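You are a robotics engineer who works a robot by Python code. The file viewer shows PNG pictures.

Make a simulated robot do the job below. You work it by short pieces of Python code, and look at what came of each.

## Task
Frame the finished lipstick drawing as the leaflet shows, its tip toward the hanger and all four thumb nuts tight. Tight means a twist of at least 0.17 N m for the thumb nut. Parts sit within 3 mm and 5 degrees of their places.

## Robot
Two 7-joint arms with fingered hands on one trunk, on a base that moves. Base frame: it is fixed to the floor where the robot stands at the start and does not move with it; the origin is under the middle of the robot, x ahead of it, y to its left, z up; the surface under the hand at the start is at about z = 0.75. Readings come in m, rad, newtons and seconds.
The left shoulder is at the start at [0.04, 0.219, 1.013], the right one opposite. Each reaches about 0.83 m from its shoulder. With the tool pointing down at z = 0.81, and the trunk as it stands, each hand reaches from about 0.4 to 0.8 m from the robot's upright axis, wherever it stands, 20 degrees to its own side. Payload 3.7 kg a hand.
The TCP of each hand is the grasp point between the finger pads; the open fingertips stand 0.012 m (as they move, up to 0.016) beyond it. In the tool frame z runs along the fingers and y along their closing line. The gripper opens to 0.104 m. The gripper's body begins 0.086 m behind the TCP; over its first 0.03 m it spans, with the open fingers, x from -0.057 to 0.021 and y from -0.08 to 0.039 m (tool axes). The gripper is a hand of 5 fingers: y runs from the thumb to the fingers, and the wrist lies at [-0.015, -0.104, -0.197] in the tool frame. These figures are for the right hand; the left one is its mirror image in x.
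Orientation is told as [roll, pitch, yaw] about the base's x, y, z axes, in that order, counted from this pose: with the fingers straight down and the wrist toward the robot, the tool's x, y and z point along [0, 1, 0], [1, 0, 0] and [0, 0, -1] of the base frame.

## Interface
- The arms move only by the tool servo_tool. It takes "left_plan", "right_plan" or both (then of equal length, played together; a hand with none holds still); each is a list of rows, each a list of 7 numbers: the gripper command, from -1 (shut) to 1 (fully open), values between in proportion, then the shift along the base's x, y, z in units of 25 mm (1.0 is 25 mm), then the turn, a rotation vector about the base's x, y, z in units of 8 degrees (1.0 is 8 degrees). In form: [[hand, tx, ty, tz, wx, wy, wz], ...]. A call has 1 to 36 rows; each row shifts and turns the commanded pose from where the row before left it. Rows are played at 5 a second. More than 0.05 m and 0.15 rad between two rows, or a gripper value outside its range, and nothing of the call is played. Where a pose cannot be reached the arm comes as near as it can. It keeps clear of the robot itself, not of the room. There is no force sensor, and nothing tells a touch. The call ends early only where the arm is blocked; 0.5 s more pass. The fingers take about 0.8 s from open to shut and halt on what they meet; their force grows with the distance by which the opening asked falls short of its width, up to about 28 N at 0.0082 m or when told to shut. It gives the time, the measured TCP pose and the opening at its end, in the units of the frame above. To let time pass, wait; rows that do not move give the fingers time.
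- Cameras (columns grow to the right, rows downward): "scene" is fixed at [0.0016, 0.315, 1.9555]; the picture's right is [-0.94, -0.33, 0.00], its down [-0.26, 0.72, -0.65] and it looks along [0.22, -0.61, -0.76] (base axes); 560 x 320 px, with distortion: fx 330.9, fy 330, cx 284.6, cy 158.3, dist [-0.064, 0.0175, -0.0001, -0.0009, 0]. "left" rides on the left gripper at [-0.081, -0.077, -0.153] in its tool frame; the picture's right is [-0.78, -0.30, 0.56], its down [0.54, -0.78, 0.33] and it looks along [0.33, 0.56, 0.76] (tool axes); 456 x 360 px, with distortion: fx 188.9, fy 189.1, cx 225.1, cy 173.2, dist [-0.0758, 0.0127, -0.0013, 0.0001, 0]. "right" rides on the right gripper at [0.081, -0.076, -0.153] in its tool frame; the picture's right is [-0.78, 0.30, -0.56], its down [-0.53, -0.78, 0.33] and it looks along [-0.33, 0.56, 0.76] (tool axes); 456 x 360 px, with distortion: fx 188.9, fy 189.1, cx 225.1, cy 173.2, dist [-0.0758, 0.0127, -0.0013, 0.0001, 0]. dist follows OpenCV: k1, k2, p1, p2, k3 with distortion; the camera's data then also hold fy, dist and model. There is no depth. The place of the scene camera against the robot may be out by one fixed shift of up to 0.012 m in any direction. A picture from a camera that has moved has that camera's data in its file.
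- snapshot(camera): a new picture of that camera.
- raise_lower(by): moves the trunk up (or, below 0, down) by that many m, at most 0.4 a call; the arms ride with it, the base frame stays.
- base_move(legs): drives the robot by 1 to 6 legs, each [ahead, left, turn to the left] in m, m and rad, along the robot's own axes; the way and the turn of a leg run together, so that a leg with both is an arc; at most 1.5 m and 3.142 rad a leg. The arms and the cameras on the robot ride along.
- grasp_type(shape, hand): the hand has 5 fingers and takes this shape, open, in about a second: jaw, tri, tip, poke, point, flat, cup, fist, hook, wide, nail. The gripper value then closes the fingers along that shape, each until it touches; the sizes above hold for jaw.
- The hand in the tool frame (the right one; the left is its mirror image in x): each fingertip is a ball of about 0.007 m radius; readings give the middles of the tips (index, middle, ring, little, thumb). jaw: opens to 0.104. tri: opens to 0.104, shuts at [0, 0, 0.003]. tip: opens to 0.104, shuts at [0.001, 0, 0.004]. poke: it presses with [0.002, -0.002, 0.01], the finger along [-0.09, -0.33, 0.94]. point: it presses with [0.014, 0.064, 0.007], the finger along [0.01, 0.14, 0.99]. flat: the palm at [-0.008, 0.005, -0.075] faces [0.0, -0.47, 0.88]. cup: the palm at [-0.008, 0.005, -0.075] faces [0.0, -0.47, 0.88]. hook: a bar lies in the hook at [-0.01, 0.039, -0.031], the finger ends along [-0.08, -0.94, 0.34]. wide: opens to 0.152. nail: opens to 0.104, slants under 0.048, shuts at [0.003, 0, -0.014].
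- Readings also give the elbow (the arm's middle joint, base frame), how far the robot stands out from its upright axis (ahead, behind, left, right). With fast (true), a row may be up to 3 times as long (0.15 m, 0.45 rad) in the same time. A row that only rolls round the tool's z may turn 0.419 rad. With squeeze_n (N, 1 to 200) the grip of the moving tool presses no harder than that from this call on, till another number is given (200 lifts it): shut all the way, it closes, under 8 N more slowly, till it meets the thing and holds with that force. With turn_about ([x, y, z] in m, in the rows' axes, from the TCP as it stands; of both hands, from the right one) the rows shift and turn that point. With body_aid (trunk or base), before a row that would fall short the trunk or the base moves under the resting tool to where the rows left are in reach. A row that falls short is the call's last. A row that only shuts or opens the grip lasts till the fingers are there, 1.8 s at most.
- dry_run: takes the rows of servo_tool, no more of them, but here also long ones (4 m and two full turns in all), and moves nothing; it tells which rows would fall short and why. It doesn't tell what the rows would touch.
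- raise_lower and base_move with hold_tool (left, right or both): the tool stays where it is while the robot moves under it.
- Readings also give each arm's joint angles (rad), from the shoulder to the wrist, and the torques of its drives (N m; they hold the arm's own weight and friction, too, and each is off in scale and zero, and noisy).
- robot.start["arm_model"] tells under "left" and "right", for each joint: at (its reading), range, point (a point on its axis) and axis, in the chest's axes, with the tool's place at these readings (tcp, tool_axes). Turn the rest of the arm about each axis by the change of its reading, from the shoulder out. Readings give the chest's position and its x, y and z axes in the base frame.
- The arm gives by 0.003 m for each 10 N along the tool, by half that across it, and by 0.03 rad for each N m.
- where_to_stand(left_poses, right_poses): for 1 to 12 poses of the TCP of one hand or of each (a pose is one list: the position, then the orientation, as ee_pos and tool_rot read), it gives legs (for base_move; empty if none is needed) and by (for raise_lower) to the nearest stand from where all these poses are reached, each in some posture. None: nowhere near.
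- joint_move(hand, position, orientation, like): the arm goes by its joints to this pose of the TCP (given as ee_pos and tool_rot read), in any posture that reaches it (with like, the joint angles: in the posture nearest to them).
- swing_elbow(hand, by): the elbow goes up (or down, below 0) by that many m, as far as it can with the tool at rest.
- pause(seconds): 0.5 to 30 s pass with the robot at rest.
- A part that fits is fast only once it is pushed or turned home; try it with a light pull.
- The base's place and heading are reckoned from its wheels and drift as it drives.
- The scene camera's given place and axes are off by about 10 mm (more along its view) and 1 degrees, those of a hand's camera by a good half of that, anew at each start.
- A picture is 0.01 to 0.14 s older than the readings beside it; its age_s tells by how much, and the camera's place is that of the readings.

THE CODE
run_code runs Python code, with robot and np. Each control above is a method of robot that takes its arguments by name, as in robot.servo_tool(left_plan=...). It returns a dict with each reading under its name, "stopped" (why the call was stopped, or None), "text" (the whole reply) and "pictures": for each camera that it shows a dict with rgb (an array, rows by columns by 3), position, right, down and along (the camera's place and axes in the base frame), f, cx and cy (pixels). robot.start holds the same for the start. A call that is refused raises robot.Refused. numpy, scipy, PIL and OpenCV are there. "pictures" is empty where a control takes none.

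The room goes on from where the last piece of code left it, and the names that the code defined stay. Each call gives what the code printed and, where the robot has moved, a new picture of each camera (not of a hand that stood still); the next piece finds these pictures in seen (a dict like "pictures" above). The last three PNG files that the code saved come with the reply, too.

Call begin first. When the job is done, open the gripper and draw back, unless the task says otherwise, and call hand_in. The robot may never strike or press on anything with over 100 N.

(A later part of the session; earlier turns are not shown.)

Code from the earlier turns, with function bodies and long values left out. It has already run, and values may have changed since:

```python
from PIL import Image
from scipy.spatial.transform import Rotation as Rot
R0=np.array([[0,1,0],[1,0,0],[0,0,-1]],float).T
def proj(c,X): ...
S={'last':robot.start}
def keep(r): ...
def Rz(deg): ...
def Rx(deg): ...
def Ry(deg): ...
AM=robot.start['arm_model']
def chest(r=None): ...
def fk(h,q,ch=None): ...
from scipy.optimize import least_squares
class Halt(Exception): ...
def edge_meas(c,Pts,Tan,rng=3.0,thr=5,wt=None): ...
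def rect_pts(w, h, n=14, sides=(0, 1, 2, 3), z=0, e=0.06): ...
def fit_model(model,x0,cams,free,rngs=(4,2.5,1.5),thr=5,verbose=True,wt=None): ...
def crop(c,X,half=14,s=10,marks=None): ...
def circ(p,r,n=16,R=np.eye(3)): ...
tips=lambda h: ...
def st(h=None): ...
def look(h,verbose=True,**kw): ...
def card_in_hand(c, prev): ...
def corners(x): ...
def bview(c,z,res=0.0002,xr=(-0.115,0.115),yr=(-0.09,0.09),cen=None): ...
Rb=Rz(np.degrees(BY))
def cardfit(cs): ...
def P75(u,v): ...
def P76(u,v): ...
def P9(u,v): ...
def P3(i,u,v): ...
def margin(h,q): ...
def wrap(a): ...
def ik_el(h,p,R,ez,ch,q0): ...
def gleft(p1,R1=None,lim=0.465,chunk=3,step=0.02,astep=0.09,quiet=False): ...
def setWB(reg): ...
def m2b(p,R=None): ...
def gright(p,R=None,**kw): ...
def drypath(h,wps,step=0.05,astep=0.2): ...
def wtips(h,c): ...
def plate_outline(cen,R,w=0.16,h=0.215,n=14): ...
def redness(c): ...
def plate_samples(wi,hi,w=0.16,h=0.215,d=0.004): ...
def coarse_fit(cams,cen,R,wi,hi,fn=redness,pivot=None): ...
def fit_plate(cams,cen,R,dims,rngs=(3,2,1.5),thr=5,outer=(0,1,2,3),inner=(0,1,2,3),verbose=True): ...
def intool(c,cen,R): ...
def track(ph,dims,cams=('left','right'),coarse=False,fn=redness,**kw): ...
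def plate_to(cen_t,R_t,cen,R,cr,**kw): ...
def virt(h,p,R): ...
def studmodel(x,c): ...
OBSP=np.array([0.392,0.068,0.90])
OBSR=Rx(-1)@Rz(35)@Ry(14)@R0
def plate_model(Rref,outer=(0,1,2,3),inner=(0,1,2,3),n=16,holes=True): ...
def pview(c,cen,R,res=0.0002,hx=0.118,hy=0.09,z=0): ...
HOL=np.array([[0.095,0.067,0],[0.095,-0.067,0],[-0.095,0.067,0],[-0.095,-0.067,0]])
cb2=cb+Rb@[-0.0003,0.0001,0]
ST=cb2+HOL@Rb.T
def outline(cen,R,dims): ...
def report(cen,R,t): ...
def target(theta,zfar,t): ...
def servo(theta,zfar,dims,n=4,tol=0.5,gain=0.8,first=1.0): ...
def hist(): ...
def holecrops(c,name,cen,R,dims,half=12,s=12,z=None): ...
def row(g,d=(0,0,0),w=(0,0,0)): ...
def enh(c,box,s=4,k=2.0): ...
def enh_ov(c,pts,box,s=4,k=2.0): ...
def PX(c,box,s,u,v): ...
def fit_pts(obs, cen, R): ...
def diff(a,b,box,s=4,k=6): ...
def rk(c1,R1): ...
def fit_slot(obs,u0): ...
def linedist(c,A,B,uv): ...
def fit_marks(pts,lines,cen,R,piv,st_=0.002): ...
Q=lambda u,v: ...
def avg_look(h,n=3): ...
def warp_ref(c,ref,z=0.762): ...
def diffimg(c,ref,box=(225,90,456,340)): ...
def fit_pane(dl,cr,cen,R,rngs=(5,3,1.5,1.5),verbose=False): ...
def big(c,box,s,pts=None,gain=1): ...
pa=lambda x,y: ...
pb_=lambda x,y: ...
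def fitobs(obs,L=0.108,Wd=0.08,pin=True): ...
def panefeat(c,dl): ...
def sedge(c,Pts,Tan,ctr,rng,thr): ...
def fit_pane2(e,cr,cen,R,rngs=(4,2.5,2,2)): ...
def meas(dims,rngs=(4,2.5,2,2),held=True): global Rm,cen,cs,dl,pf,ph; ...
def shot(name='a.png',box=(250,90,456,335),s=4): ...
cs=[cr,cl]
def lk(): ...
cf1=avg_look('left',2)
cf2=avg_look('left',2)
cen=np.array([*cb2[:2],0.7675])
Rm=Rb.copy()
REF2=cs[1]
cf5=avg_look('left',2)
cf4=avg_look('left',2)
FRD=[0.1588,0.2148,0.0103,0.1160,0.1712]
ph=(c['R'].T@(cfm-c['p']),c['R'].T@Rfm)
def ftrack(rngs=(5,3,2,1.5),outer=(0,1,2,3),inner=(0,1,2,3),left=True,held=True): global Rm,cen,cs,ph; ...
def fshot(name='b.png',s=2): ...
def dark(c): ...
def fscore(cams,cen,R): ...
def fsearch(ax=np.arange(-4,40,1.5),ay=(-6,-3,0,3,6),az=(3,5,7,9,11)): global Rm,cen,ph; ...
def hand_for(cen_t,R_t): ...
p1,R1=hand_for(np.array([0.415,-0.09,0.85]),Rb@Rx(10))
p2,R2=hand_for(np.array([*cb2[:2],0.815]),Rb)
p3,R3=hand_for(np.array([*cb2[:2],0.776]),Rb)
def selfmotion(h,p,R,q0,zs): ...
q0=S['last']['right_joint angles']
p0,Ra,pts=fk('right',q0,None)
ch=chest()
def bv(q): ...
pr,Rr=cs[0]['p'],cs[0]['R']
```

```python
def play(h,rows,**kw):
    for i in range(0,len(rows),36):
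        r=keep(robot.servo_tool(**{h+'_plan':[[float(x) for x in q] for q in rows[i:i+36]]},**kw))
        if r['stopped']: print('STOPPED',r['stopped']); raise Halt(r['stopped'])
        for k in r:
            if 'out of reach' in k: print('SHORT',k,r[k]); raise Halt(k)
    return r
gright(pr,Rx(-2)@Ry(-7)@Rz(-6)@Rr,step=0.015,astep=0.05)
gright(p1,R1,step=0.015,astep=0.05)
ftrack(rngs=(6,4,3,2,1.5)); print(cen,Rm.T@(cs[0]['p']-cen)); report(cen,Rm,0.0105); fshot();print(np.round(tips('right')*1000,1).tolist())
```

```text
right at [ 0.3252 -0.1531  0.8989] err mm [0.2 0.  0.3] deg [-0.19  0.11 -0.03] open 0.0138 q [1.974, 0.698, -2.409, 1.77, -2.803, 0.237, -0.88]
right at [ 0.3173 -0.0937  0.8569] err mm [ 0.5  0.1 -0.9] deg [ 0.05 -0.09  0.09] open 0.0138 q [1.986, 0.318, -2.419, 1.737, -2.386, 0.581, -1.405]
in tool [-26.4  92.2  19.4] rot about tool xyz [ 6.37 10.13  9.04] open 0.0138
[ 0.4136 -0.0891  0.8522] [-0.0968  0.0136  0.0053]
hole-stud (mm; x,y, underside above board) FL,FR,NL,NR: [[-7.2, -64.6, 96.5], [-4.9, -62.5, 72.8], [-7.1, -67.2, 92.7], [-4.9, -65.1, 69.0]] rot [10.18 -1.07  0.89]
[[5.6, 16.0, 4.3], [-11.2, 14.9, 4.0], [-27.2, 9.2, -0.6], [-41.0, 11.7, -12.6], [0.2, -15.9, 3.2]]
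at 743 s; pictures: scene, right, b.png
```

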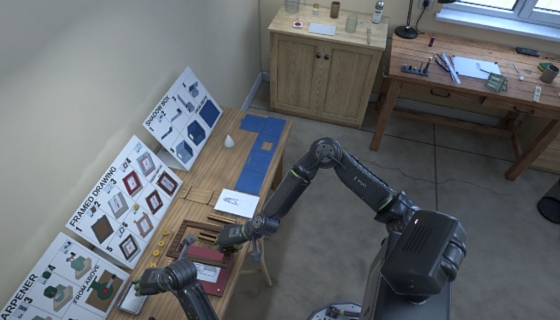

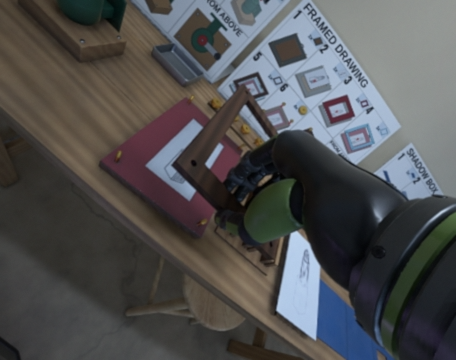

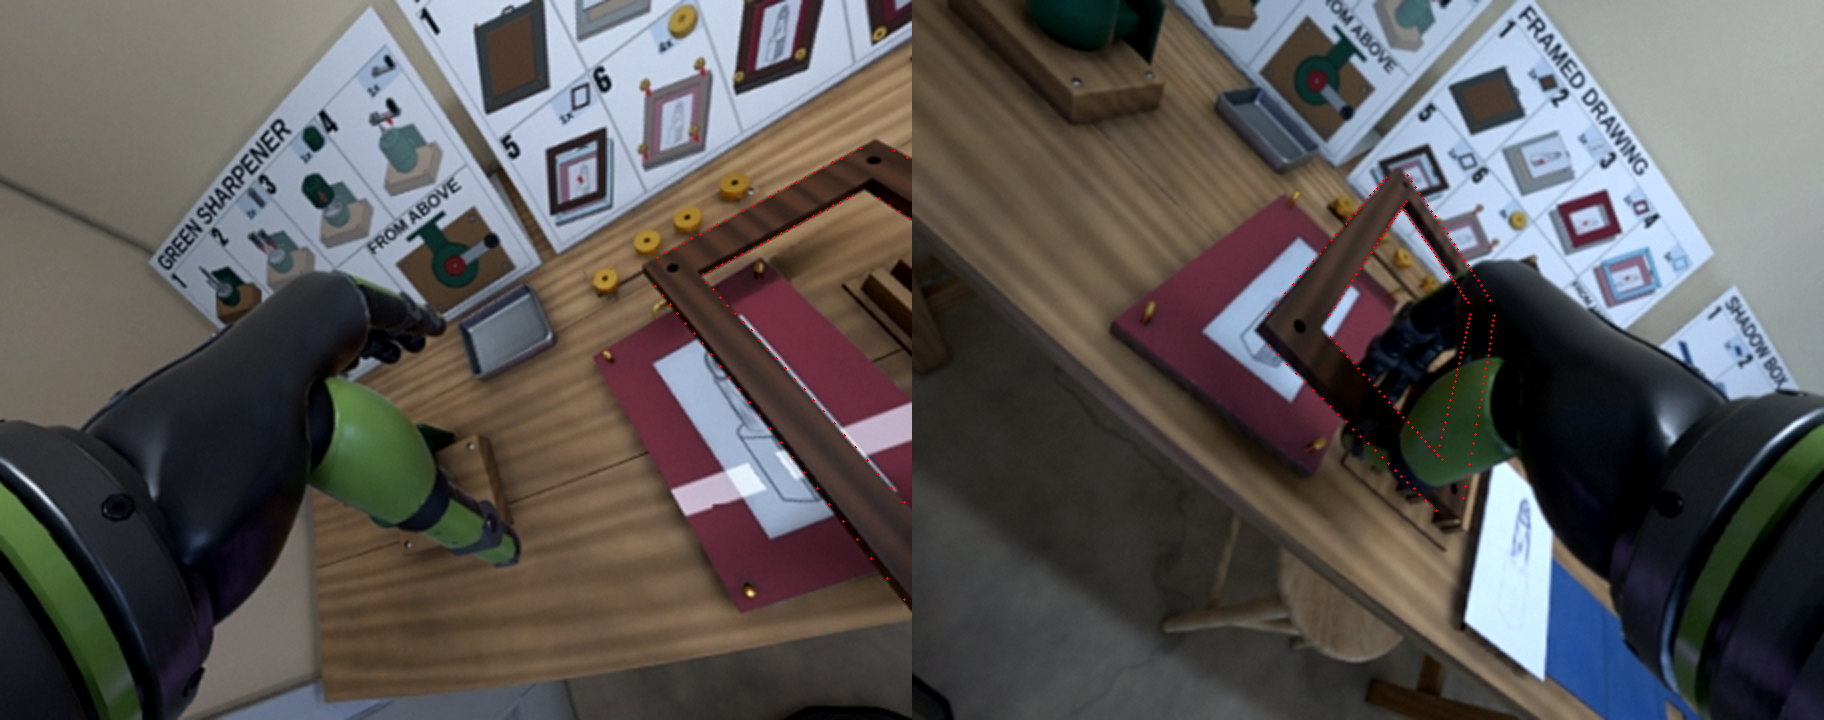

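```python
p2,R2=hand_for(np.array([*cb2[:2],0.809]),Rb)
gright(p2,R2,step=0.012,astep=0.05)
gleft(np.array(OBSP)+[0.025,0.02,0.02],OBSR,quiet=True)
def meas(dims,rngs=(4,2.5,1.5,1.5),held=True):
    ftrack(rngs=rngs,held=held); report(cen,Rm,0.0105)
    return ((HOL-[0,0,0.0105/2])@Rm.T+cen-ST)@Rb*1000
d=meas(FRD,rngs=(6,4,3,2,1.5)); fshot(); holecrops(cs[1],'a.png',cen,Rm,FRD,half=14,s=12); st()
```

```text
right at [ 0.312  -0.0275  0.8144] err mm [-0.8 -1.  -0.1] deg [-0.16 -0.16  0.12] open 0.0138 q [1.768, 0.113, -2.227, 1.557, -2.293, 0.895, -1.604]
in tool [-27.1  93.3  20.4] rot about tool xyz [6.22 9.58 8.62] open 0.0138
hole-stud (mm; x,y, underside above board) FL,FR,NL,NR: [[-1.2, -1.2, 38.4], [-0.0, -1.2, 40.1], [-1.2, -2.9, 37.8], [-0.0, -2.8, 39.5]] rot [-0.73 -0.19  0.49]
left [0.4177, 0.0822, 0.9199] [-0.7 15.  34.3] open 0.1037 elbow [0.1049, 0.1838, 1.0645] q [1.36, 0.037, -0.766, 0.714, 0.464, -1.665, 1.007]
right [0.3117, -0.0274, 0.8145] [-10.8  -5.6  18.1] open 0.0138 elbow [0.0993, -0.2706, 1.1654] q [1.768, 0.113, -2.227, 1.559, -2.293, 0.895, -1.604]
out [0.736, 0.37, 0.295, 0.308] base [-0.2475, -0.0305, -0.007] chest [-0.2471, -0.0297, 1.1162] t 749.1
at 749 s; pictures: scene, right, left, b.png, a.png
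```

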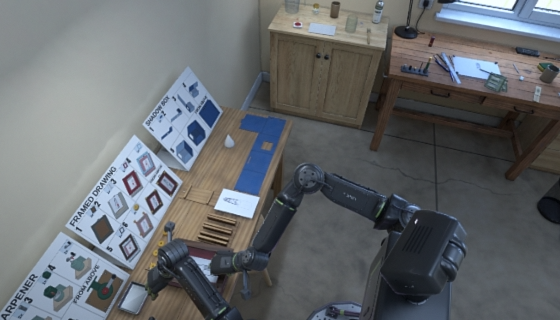

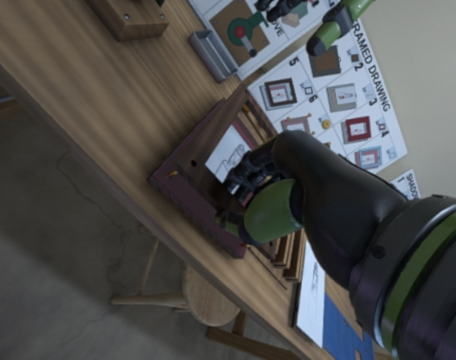

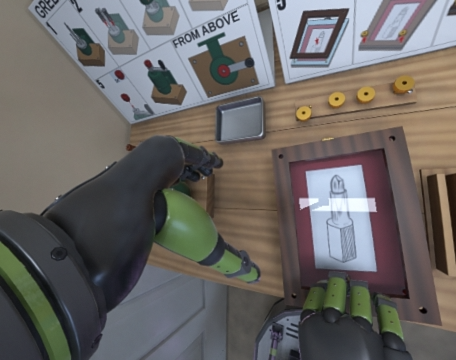

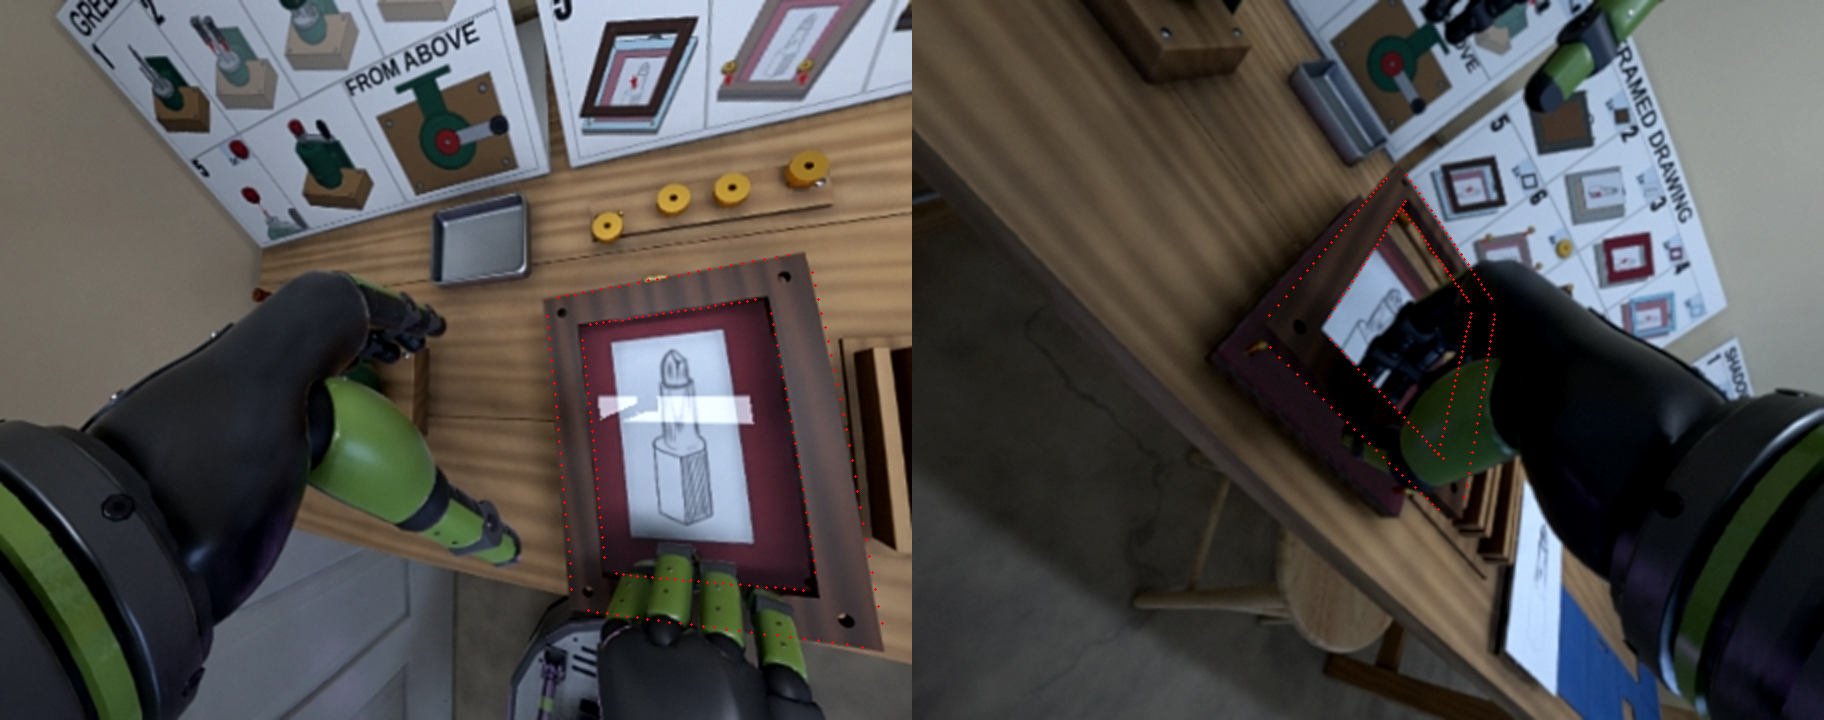

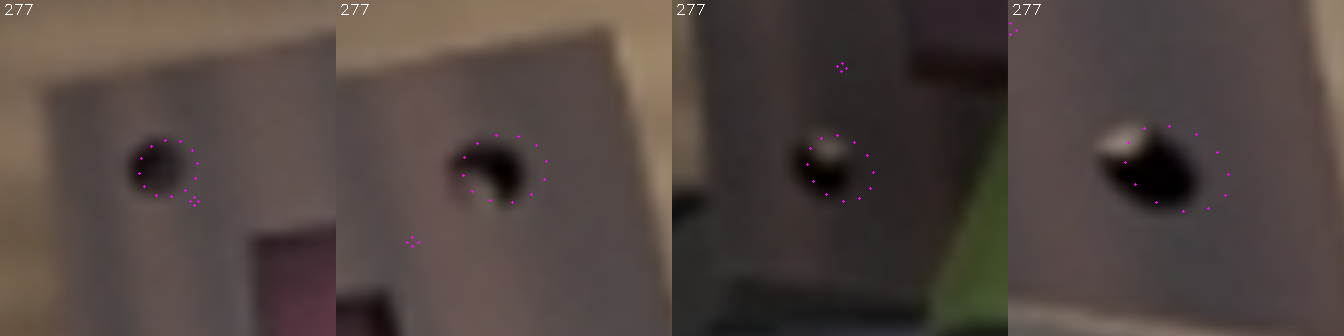

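```python
cl=avg_look('left',3); print(cl['e'],cs[0]['e'])
m=plate_model(Rm,n=30)
x=fit_model(m,[*cen,0,0,0,*FRD],[cl],range(6),rngs=(4,3,2,1.5),thr=6)
cA,RA=x[:3],Rot.from_rotvec(x[3:6]).as_matrix()@Rm; report(cA,RA,0.0105)
x2=fit_model(m,x,[cl],[0,1,2,3,4,5,9,10],rngs=(2,1.5),thr=6); report(x2[:3],Rot.from_rotvec(x2[3:6]).as_matrix()@Rm,0.0105)
holecrops(cl,'a.png',cA,RA,FRD,half=14,s=12)
Image.fromarray(big(cl,(255,110,456,340),6,m(x,cl)[0],1.4)).save('b.png')
a=cs[0]['rgb'].astype(np.float32); e=dict(cs[0]); e['rgb']=(255*(a/255)**0.55).astype(np.uint8)
Image.fromarray(big(e,(130,70,330,280),6,m(x,e)[0],1.3)).save('c.png')
```

```text
[-0.0004 -0.0015 -0.0004  0.0003  0.0008 -0.0015] [ 0.0006 -0.0003  0.0003 -0.0017 -0.0002 -0.0003]
fit [ 0.4095 -0.0231  0.8107 -0.0012  0.0013 -0.0014  0.1588  0.2148  0.0103  0.116   0.1712] n 208 med px 0.40
hole-stud (mm; x,y, underside above board) FL,FR,NL,NR: [[-0.7, 0.7, 40.4], [0.2, 0.7, 42.2], [-0.7, -0.7, 40.0], [0.2, -0.7, 41.9]] rot [-0.78 -0.1   0.41]
fit [ 0.4096 -0.0236  0.8098  0.0018  0.0085 -0.0037  0.1588  0.2148  0.0103  0.1184  0.1729] n 211 med px 0.19
hole-stud (mm; x,y, underside above board) FL,FR,NL,NR: [[-0.6, -0.0, 39.1], [0.1, -0.0, 40.4], [-0.6, -1.0, 40.1], [0.1, -1.0, 41.4]] rot [-0.55  0.28  0.28]
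at 749 s; pictures: a.png, b.png, c.png
```

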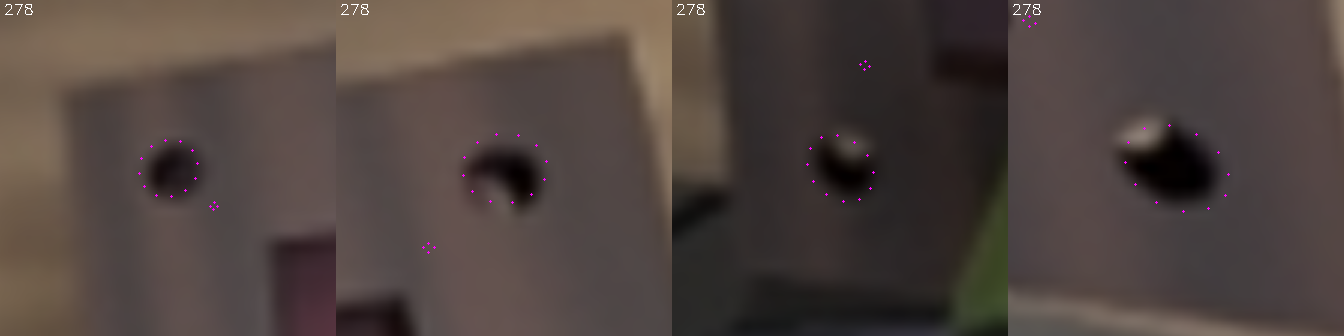

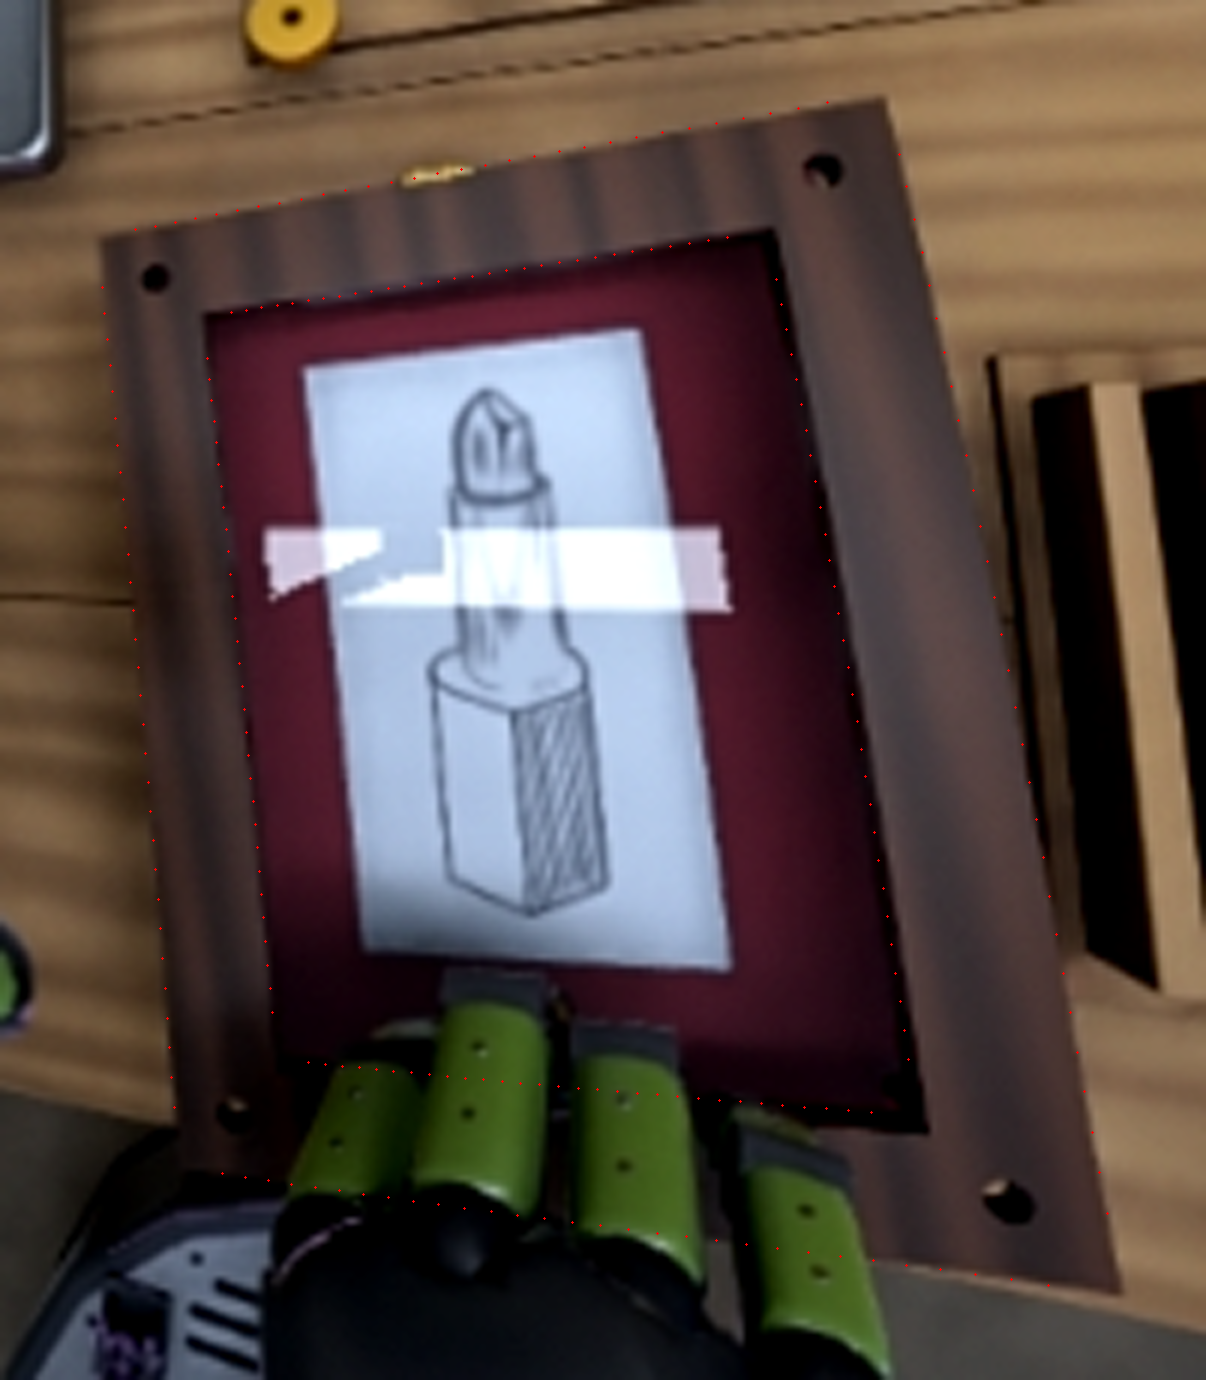

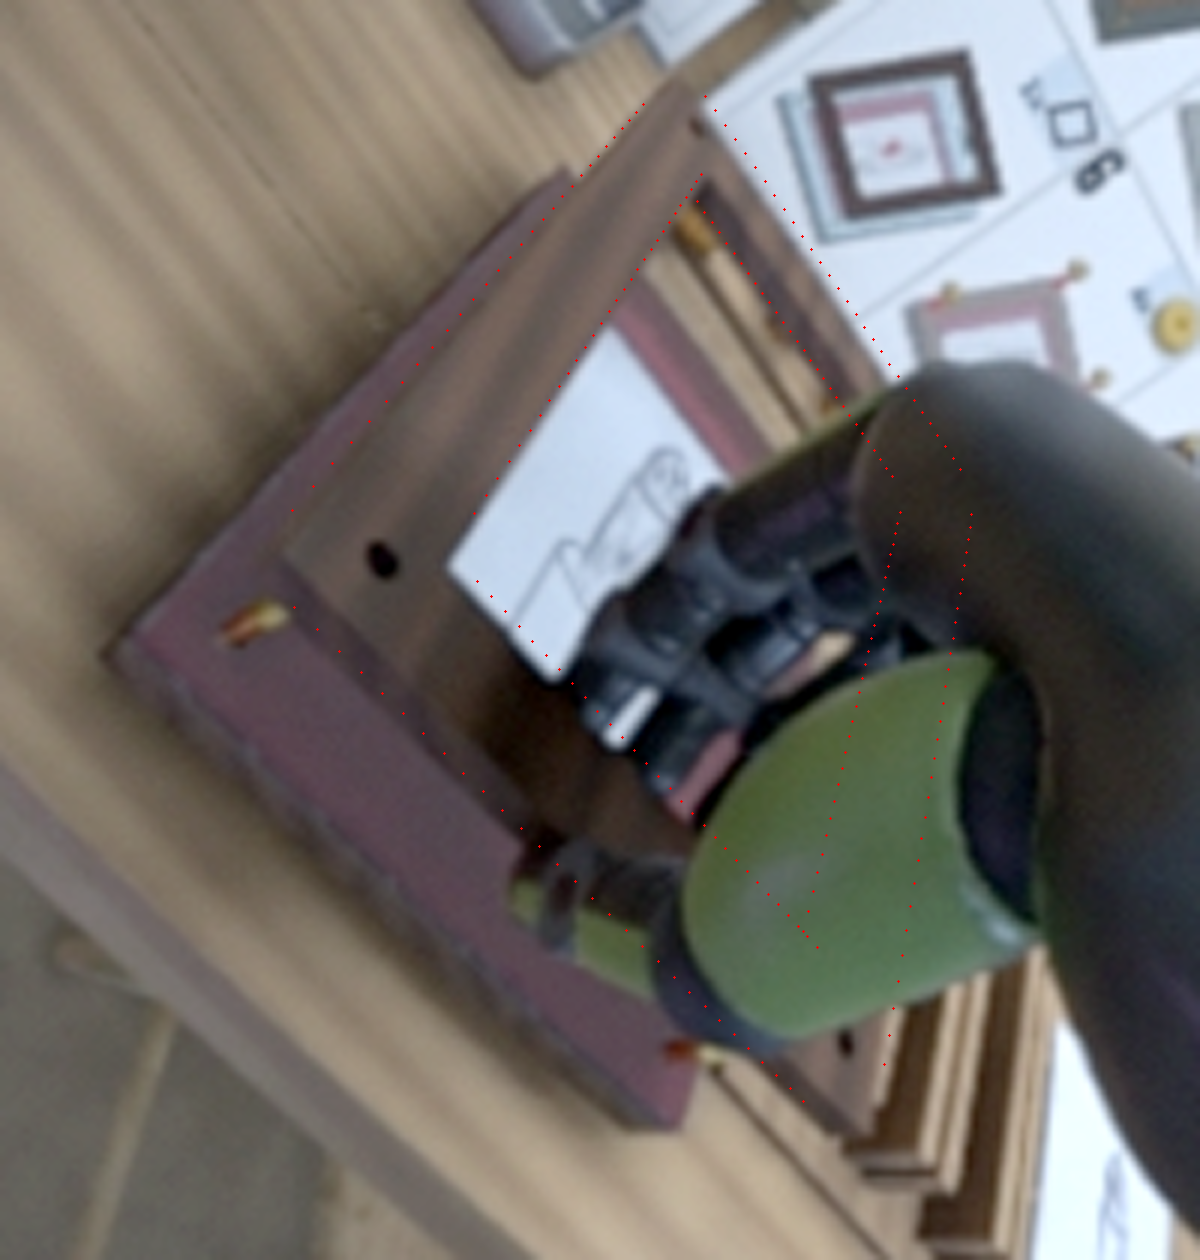

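```python
def studcrops(cams,STx,name,half=12,s=10,ztop=0.7895):
    rows=[]
    for c in cams:
        rows.append(np.hstack([crop(c,np.r_[STx[k,:2],0.779],half,s,marks=np.vstack([circ([*STx[k,:2],0.7685],0.0025,10),circ([*STx[k,:2],ztop-0.001],0.0025,10),[[*STx[k,:2],ztop]]])) for k in range(4)]))
    Image.fromarray(np.vstack(rows)).save(name)
studcrops([REF2,cf2,cf5,cf4,cf1],ST,'a.png'); print(ST,cb2)
```

```text
[[ 0.4936  0.0574  0.7643]
 [ 0.5138 -0.0751  0.7643]
 [ 0.3058  0.0288  0.7643]
 [ 0.3259 -0.1037  0.7643]] [ 0.4098 -0.0231  0.7643]
at 749 s; pictures: a.png
```

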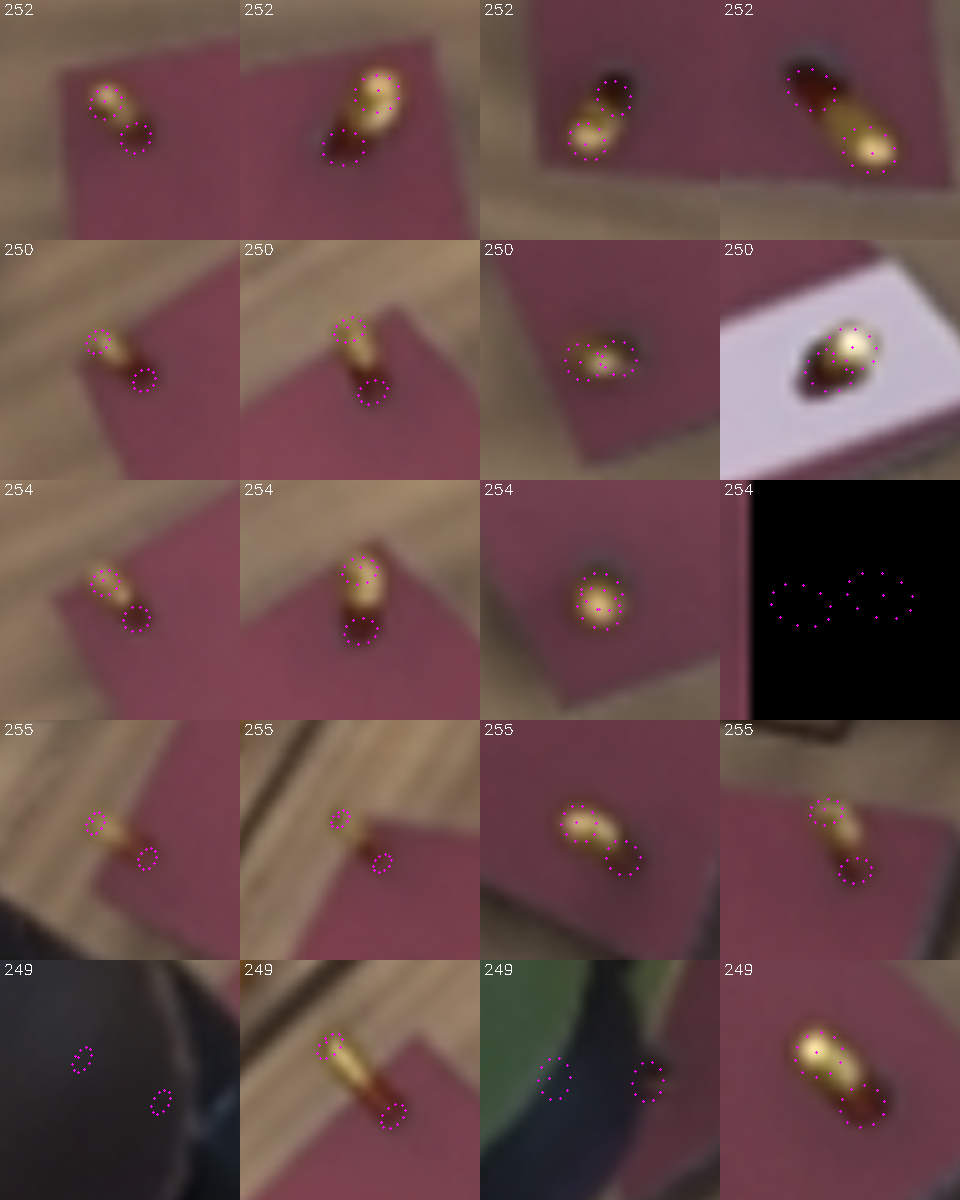

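```python
cb2=cb2+Rb@[0.0004,-0.0005,0]; ST=cb2+HOL@Rb.T
FRD=[0.1596,0.2156,0.0103,0.1160,0.1720]
def frame_model(Rref,n=30):
    mo=plate_model(Rref,(0,1,2,3),(),n=n)
    def model(x,c):
        P_,T=mo(x,c); R=Rot.from_rotvec(x[3:6]).as_matrix()@Rref
        p,t=rect_pts(x[9],x[10],n,(0,1,2,3),x[8]/2)
        return np.vstack([P_,p@R.T+x[:3]]),np.vstack([T,t@R.T])
    return model
def gam(c,g=0.55):
    e=dict(c); a=c.get('fl',c['rgb']).astype(np.float32); e['fl']=255*(np.maximum(a,0)/255)**g; e['rgb']=e['fl'].astype(np.uint8); return e
def meas(dims=None,rngs=(3,2,1.5,1.5),held=True,both=False):
    global ph,cen,Rm,cs,xf
    cr=look('right',False); cl=avg_look('left',2); cs=[cr,cl]
    if held: cen=cr['p']+cr['R']@ph[0]; Rm=cr['R']@ph[1]
    m=frame_model(Rm); xf=fit_model(m,[*cen,0,0,0,*FRD],[cl]+([gam(cr)] if both else []),range(6),rngs=rngs,thr=6,verbose=False)
    cen,Rm=xf[:3],Rot.from_rotvec(xf[3:6]).as_matrix()@Rm
    ph=(cr['R'].T@(cen-cr['p']),cr['R'].T@Rm); report(cen,Rm,0.0103)
    return ((HOL-[0,0,0.0103/2])@Rm.T+cen-ST)@Rb*1000
ph=(cs[0]['R'].T@(cA-cs[0]['p']),cs[0]['R'].T@RA)
d=meas(); m=frame_model(Rm); fit_model(m,[*cen,0,0,0,*FRD],[cs[1]],[0,1,2,3,4,5,9,10],rngs=(1.5,1.5),thr=6); d=meas(both=True); d=meas()
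d=servo(0,0.794,FRD,n=2,tol=0.4); d=meas(); holecrops(cs[1],'a.png',cen,Rm,FRD,half=14,s=12)
Image.fromarray(big(gam(cs[0]),(130,70,330,280),5,plate_model(Rm)(np.array([*cen,0,0,0,*FRD]),cs[0])[0],1.3)).save('c.png')
```

```text
hole-stud (mm; x,y, underside above board) FL,FR,NL,NR: [[-2.3, 0.9, 38.6], [-1.0, 0.9, 40.4], [-2.3, -0.9, 36.9], [-1.0, -0.9, 38.7]] rot [-0.76 -0.53  0.56]
fit [ 0.4092 -0.0233  0.8093  0.0035  0.0073 -0.0026  0.1596  0.2156  0.0103  0.1139  0.1693] n 204 med px 0.14
hole-stud (mm; x,y, underside above board) FL,FR,NL,NR: [[-2.3, 0.3, 39.0], [-1.3, 0.3, 37.8], [-2.3, -1.2, 39.5], [-1.2, -1.2, 38.3]] rot [0.51 0.17 0.43]
hole-stud (mm; x,y, underside above board) FL,FR,NL,NR: [[-2.4, 0.8, 38.7], [-1.1, 0.9, 40.3], [-2.3, -1.0, 37.0], [-1.1, -0.9, 38.6]] rot [-0.68 -0.5   0.54]
hole-stud (mm; x,y, underside above board) FL,FR,NL,NR: [[2.2, -4.2, 18.7], [-1.1, -3.4, 32.6], [2.3, 0.7, 20.1], [-1.1, 1.4, 34.0]] rot [-5.97  0.49 -1.44]
hole-stud (mm; x,y, underside above board) FL,FR,NL,NR: [[-0.3, -2.1, 40.7], [-0.8, -1.5, 28.5], [-0.2, -1.3, 39.7], [-0.8, -0.7, 27.5]] rot [ 5.2  -0.32 -0.24]
hole-stud (mm; x,y, underside above board) FL,FR,NL,NR: [[-0.3, -2.0, 40.7], [-0.7, -1.5, 28.5], [-0.3, -1.3, 39.5], [-0.7, -0.7, 27.3]] rot [ 5.21 -0.38 -0.21]
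at 752 s; pictures: scene, right, a.png, c.png
```

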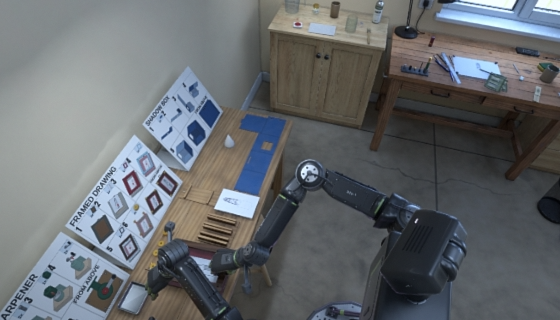

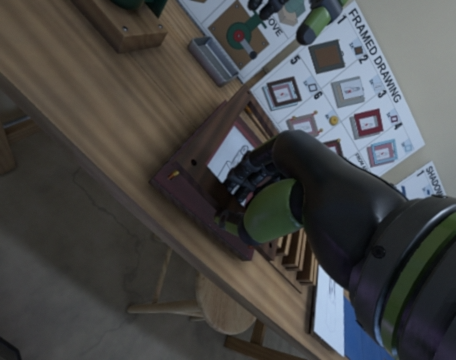

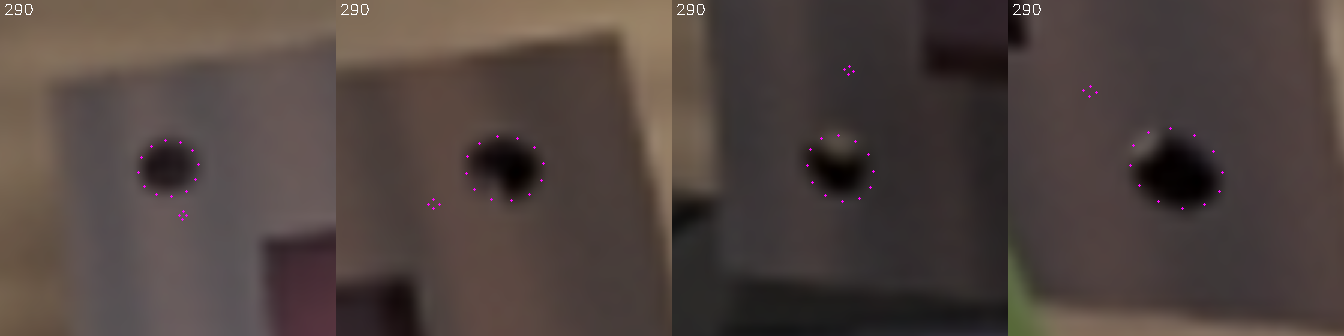

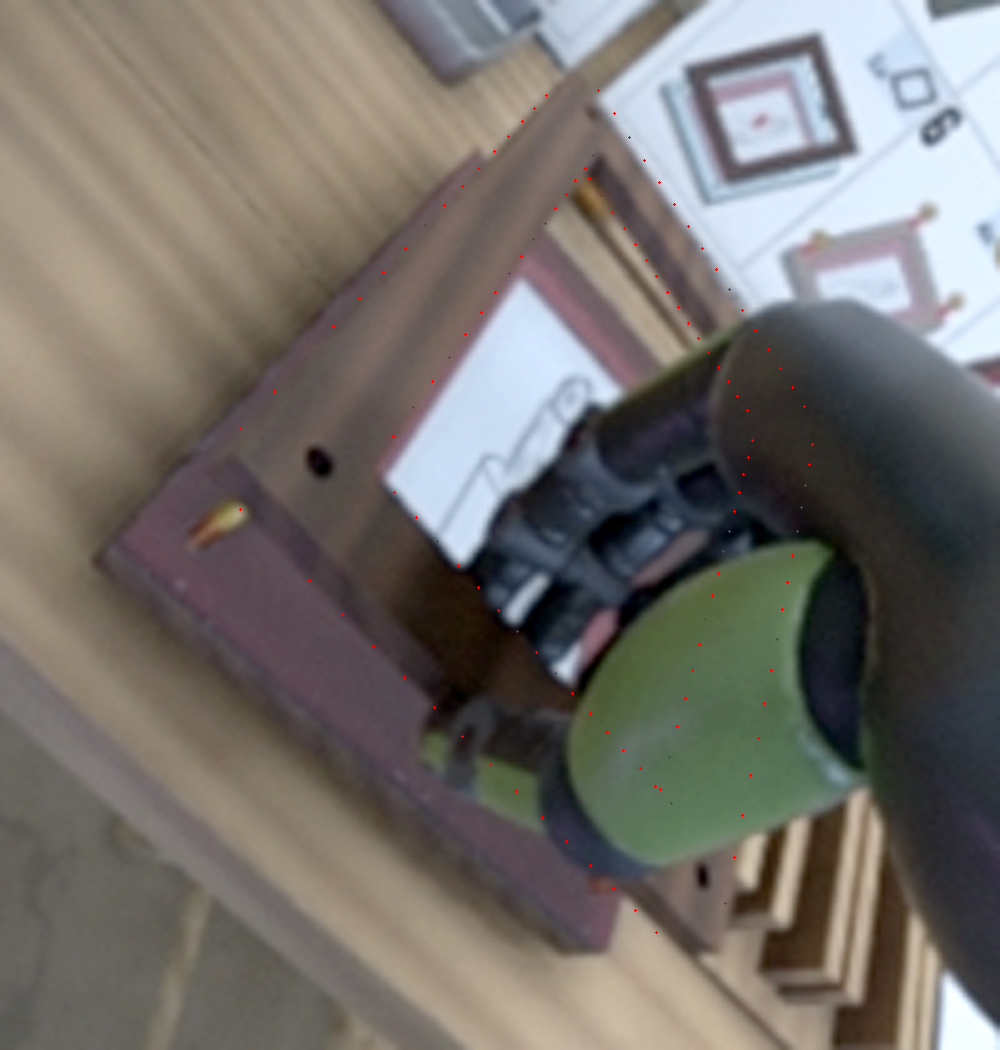

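```python
FRD=[0.1596,0.2156,0.0103,0.1140,0.1695]; FRD2=[0.1592,0.2152,0.0103,0.1162,0.1715]
def meas(dims=None,rngs=(3,2,1.5,1.5),held=True,sig=(0.0015,0.012),useR=True):
    global ph,cen,Rm,cs,xf
    cr=look('right',False); cl=avg_look('left',2); cs=[cr,cl]; gr=gam(cr)
    if held: cen=cr['p']+cr['R']@ph[0]; Rm=cr['R']@ph[1]
    ms=[(frame_model(Rm),cl,FRD,1.0)]+([(plate_model(Rm,n=30),gr,FRD2,0.5)] if useR else [])
    y=np.r_[cen,0,0,0]; y0=y.copy()
    for rng in rngs:
        me=[edge_meas(c,*m(np.r_[y,D],c),rng=rng,thr=6) for m,c,D,w in ms]
        def res(y): return np.concatenate([w*((proj(c,m(np.r_[y,D],c)[0])-e[0])*e[1]).sum(1)[e[2]] for (m,c,D,w),e in zip(ms,me)])
        for it in range(4):
            fs=0.3 if rng<2 else 0.8; wt=1/np.sqrt(1+(res(y)/fs)**2)
            y=least_squares(lambda y:np.r_[res(y)*wt/0.8,(y-y0)[:3]/sig[0],(y-y0)[3:]/sig[1]],y,x_scale=0.001,max_nfev=5).x
    print(' med %.2f'%np.median(np.abs(res(y))),'moved',np.round((y-y0)[:3]*1000,1),np.round(np.degrees(y[3:]),1),end=' ')
    cen,Rm=y[:3],Rot.from_rotvec(y[3:6]).as_matrix()@Rm
    ph=(cr['R'].T@(cen-cr['p']),cr['R'].T@Rm); report(cen,Rm,0.0103)
    return ((HOL-[0,0,0.0103/2])@Rm.T+cen-ST)@Rb*1000
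d=meas(); d=meas()
d=servo(0,0.7965,FRD,n=1); d=meas()
holecrops(cs[1],'a.png',cen,Rm,FRD,half=14,s=12)
Image.fromarray(big(gam(cs[0]),(130,70,330,280),5,plate_model(Rm)(np.array([*cen,0,0,0,*FRD2]),cs[0])[0],1.3)).save('c.png')
```

```text
med 0.14 moved [-0.1  0.4  0.2] [-0.4  0.  -0.1] hole-stud (mm; x,y, underside above board) FL,FR,NL,NR: [[-0.1, -1.8, 40.4], [-0.7, -1.3, 29.0], [-0.0, -0.8, 39.5], [-0.7, -0.3, 28.1]] rot [ 4.87 -0.29 -0.29]
 med 0.15 moved [0.1 0.1 0. ] [-0.1 -0.  -0. ] hole-stud (mm; x,y, underside above board) FL,FR,NL,NR: [[-0.1, -1.8, 40.2], [-0.7, -1.3, 29.2], [-0.1, -0.8, 39.3], [-0.7, -0.3, 28.3]] rot [ 4.73 -0.28 -0.29]
 med 0.19 moved [0.2 0.6 0.5] [-0.1 -0.2  0.2] hole-stud (mm; x,y, underside above board) FL,FR,NL,NR: [[0.9, 0.9, 33.1], [1.1, 0.9, 32.6], [0.9, 0.7, 32.1], [1.1, 0.7, 31.6]] rot [ 0.22 -0.31  0.07]
 med 0.18 moved [-0.1  0.   0.1] [-0.1 -0.   0. ] hole-stud (mm; x,y, underside above board) FL,FR,NL,NR: [[0.9, 0.9, 33.2], [1.1, 0.9, 32.8], [0.9, 0.7, 32.0], [1.1, 0.7, 31.7]] rot [ 0.13 -0.34  0.08]
at 753 s; pictures: scene, right, a.png, c.png
```

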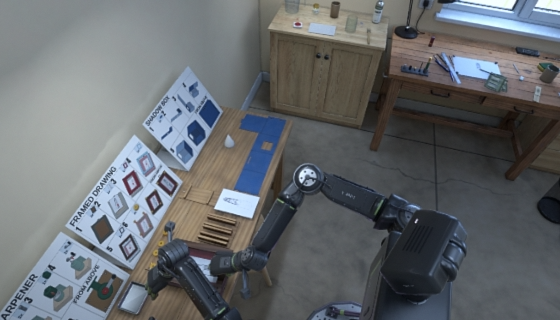

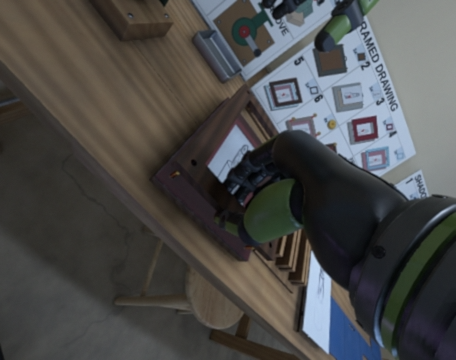

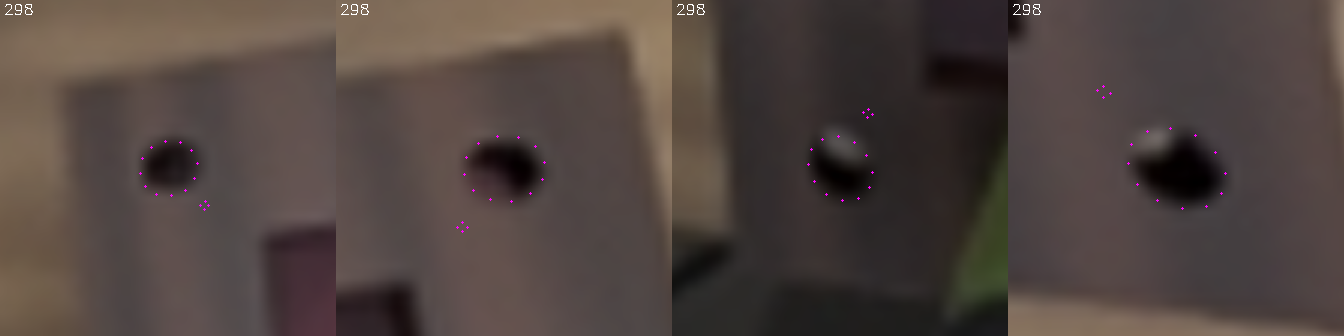

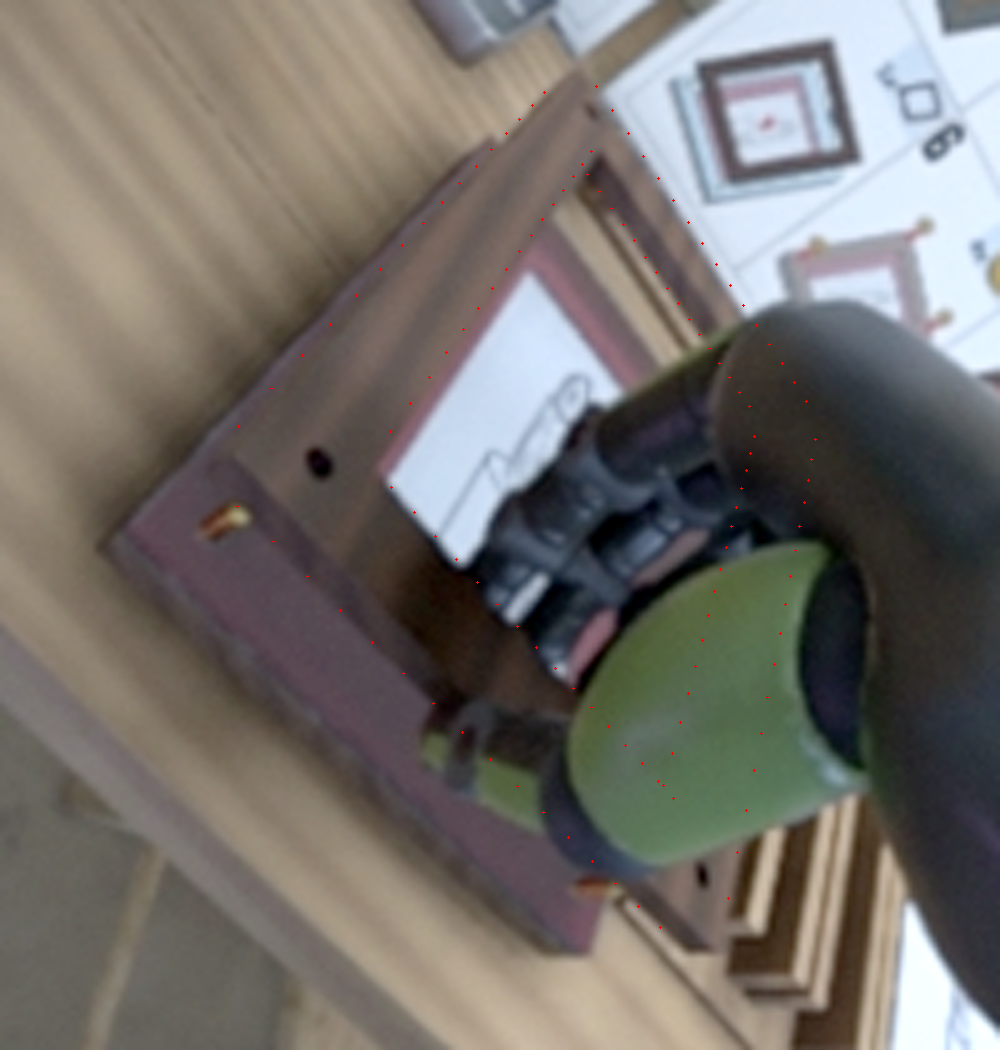

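```python
d=servo(0,0.7925,FRD,n=3,tol=0.4,first=0.9)
if np.abs(d[:,:2]).max()<0.8:
    for z in (0.788,0.7835):
        d=servo(0,z,FRD,n=1); print('  ',np.round(ph[0]*1000,1),np.round(np.degrees(Rot.from_matrix(ph[1]@R0).as_rotvec()),2),S['last']['right_joint torques'])
        if np.abs(d[:,2]-(z-0.7643)*1000).max()>2.2: break
holecrops(cs[1],'a.png',cen,Rm,FRD,half=14,s=12)
Image.fromarray(big(gam(cs[0]),(130,70,330,280),5,plate_model(Rm)(np.array([*cen,0,0,0,*FRD2]),cs[0])[0],1.3)).save('c.png')
```

```text
med 0.17 moved [ 0.2  0.7 -0.8] [0.2 0.3 0.9] hole-stud (mm; x,y, underside above board) FL,FR,NL,NR: [[-1.1, 2.8, 29.3], [1.0, 2.8, 28.4], [-1.0, -0.1, 29.4], [1.0, -0.1, 28.5]] rot [0.42 0.03 0.86]
 med 0.20 moved [ 0.1  0.3 -0.1] [-0.3  0.2  0.1] hole-stud (mm; x,y, underside above board) FL,FR,NL,NR: [[-0.1, 1.4, 26.5], [1.1, 1.4, 27.3], [-0.1, -0.2, 27.7], [1.1, -0.2, 28.5]] rot [-0.33  0.36  0.49]
 med 0.17 moved [-0.2 -0.2 -0.1] [0.  0.1 0. ] hole-stud (mm; x,y, underside above board) FL,FR,NL,NR: [[-0.4, -0.4, 27.6], [-0.4, -0.4, 28.0], [-0.4, -0.3, 28.3], [-0.4, -0.3, 28.8]] rot [-0.19  0.23 -0.02]
 med 0.17 moved [-0.4 -0.   0.5] [ 0.2 -0.   0.1] hole-stud (mm; x,y, underside above board) FL,FR,NL,NR: [[0.3, 1.3, 23.2], [0.5, 1.3, 22.7], [0.3, 1.0, 22.7], [0.5, 1.0, 22.3]] rot [ 0.21 -0.13  0.08]
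   [-25.8  92.6  18.9] [6.12 9.79 8.72] [16.37, 0.75, 5.13, -1.94, -1.0, 0.33, 0.07]
 med 0.18 moved [ 0.6  0.1 -0.5] [-0.1 -0.1 -0.1] hole-stud (mm; x,y, underside above board) FL,FR,NL,NR: [[-0.6, -0.6, 20.7], [-0.6, -0.6, 20.5], [-0.6, -0.5, 20.1], [-0.6, -0.5, 19.9]] rot [ 0.09 -0.19 -0.02]
   [-25.9  93.2  19.5] [6.01 9.68 8.81] [16.15, 0.11, 4.99, -1.83, -0.99, 0.3, 0.02]
at 756 s; pictures: scene, right, a.png, c.png
```

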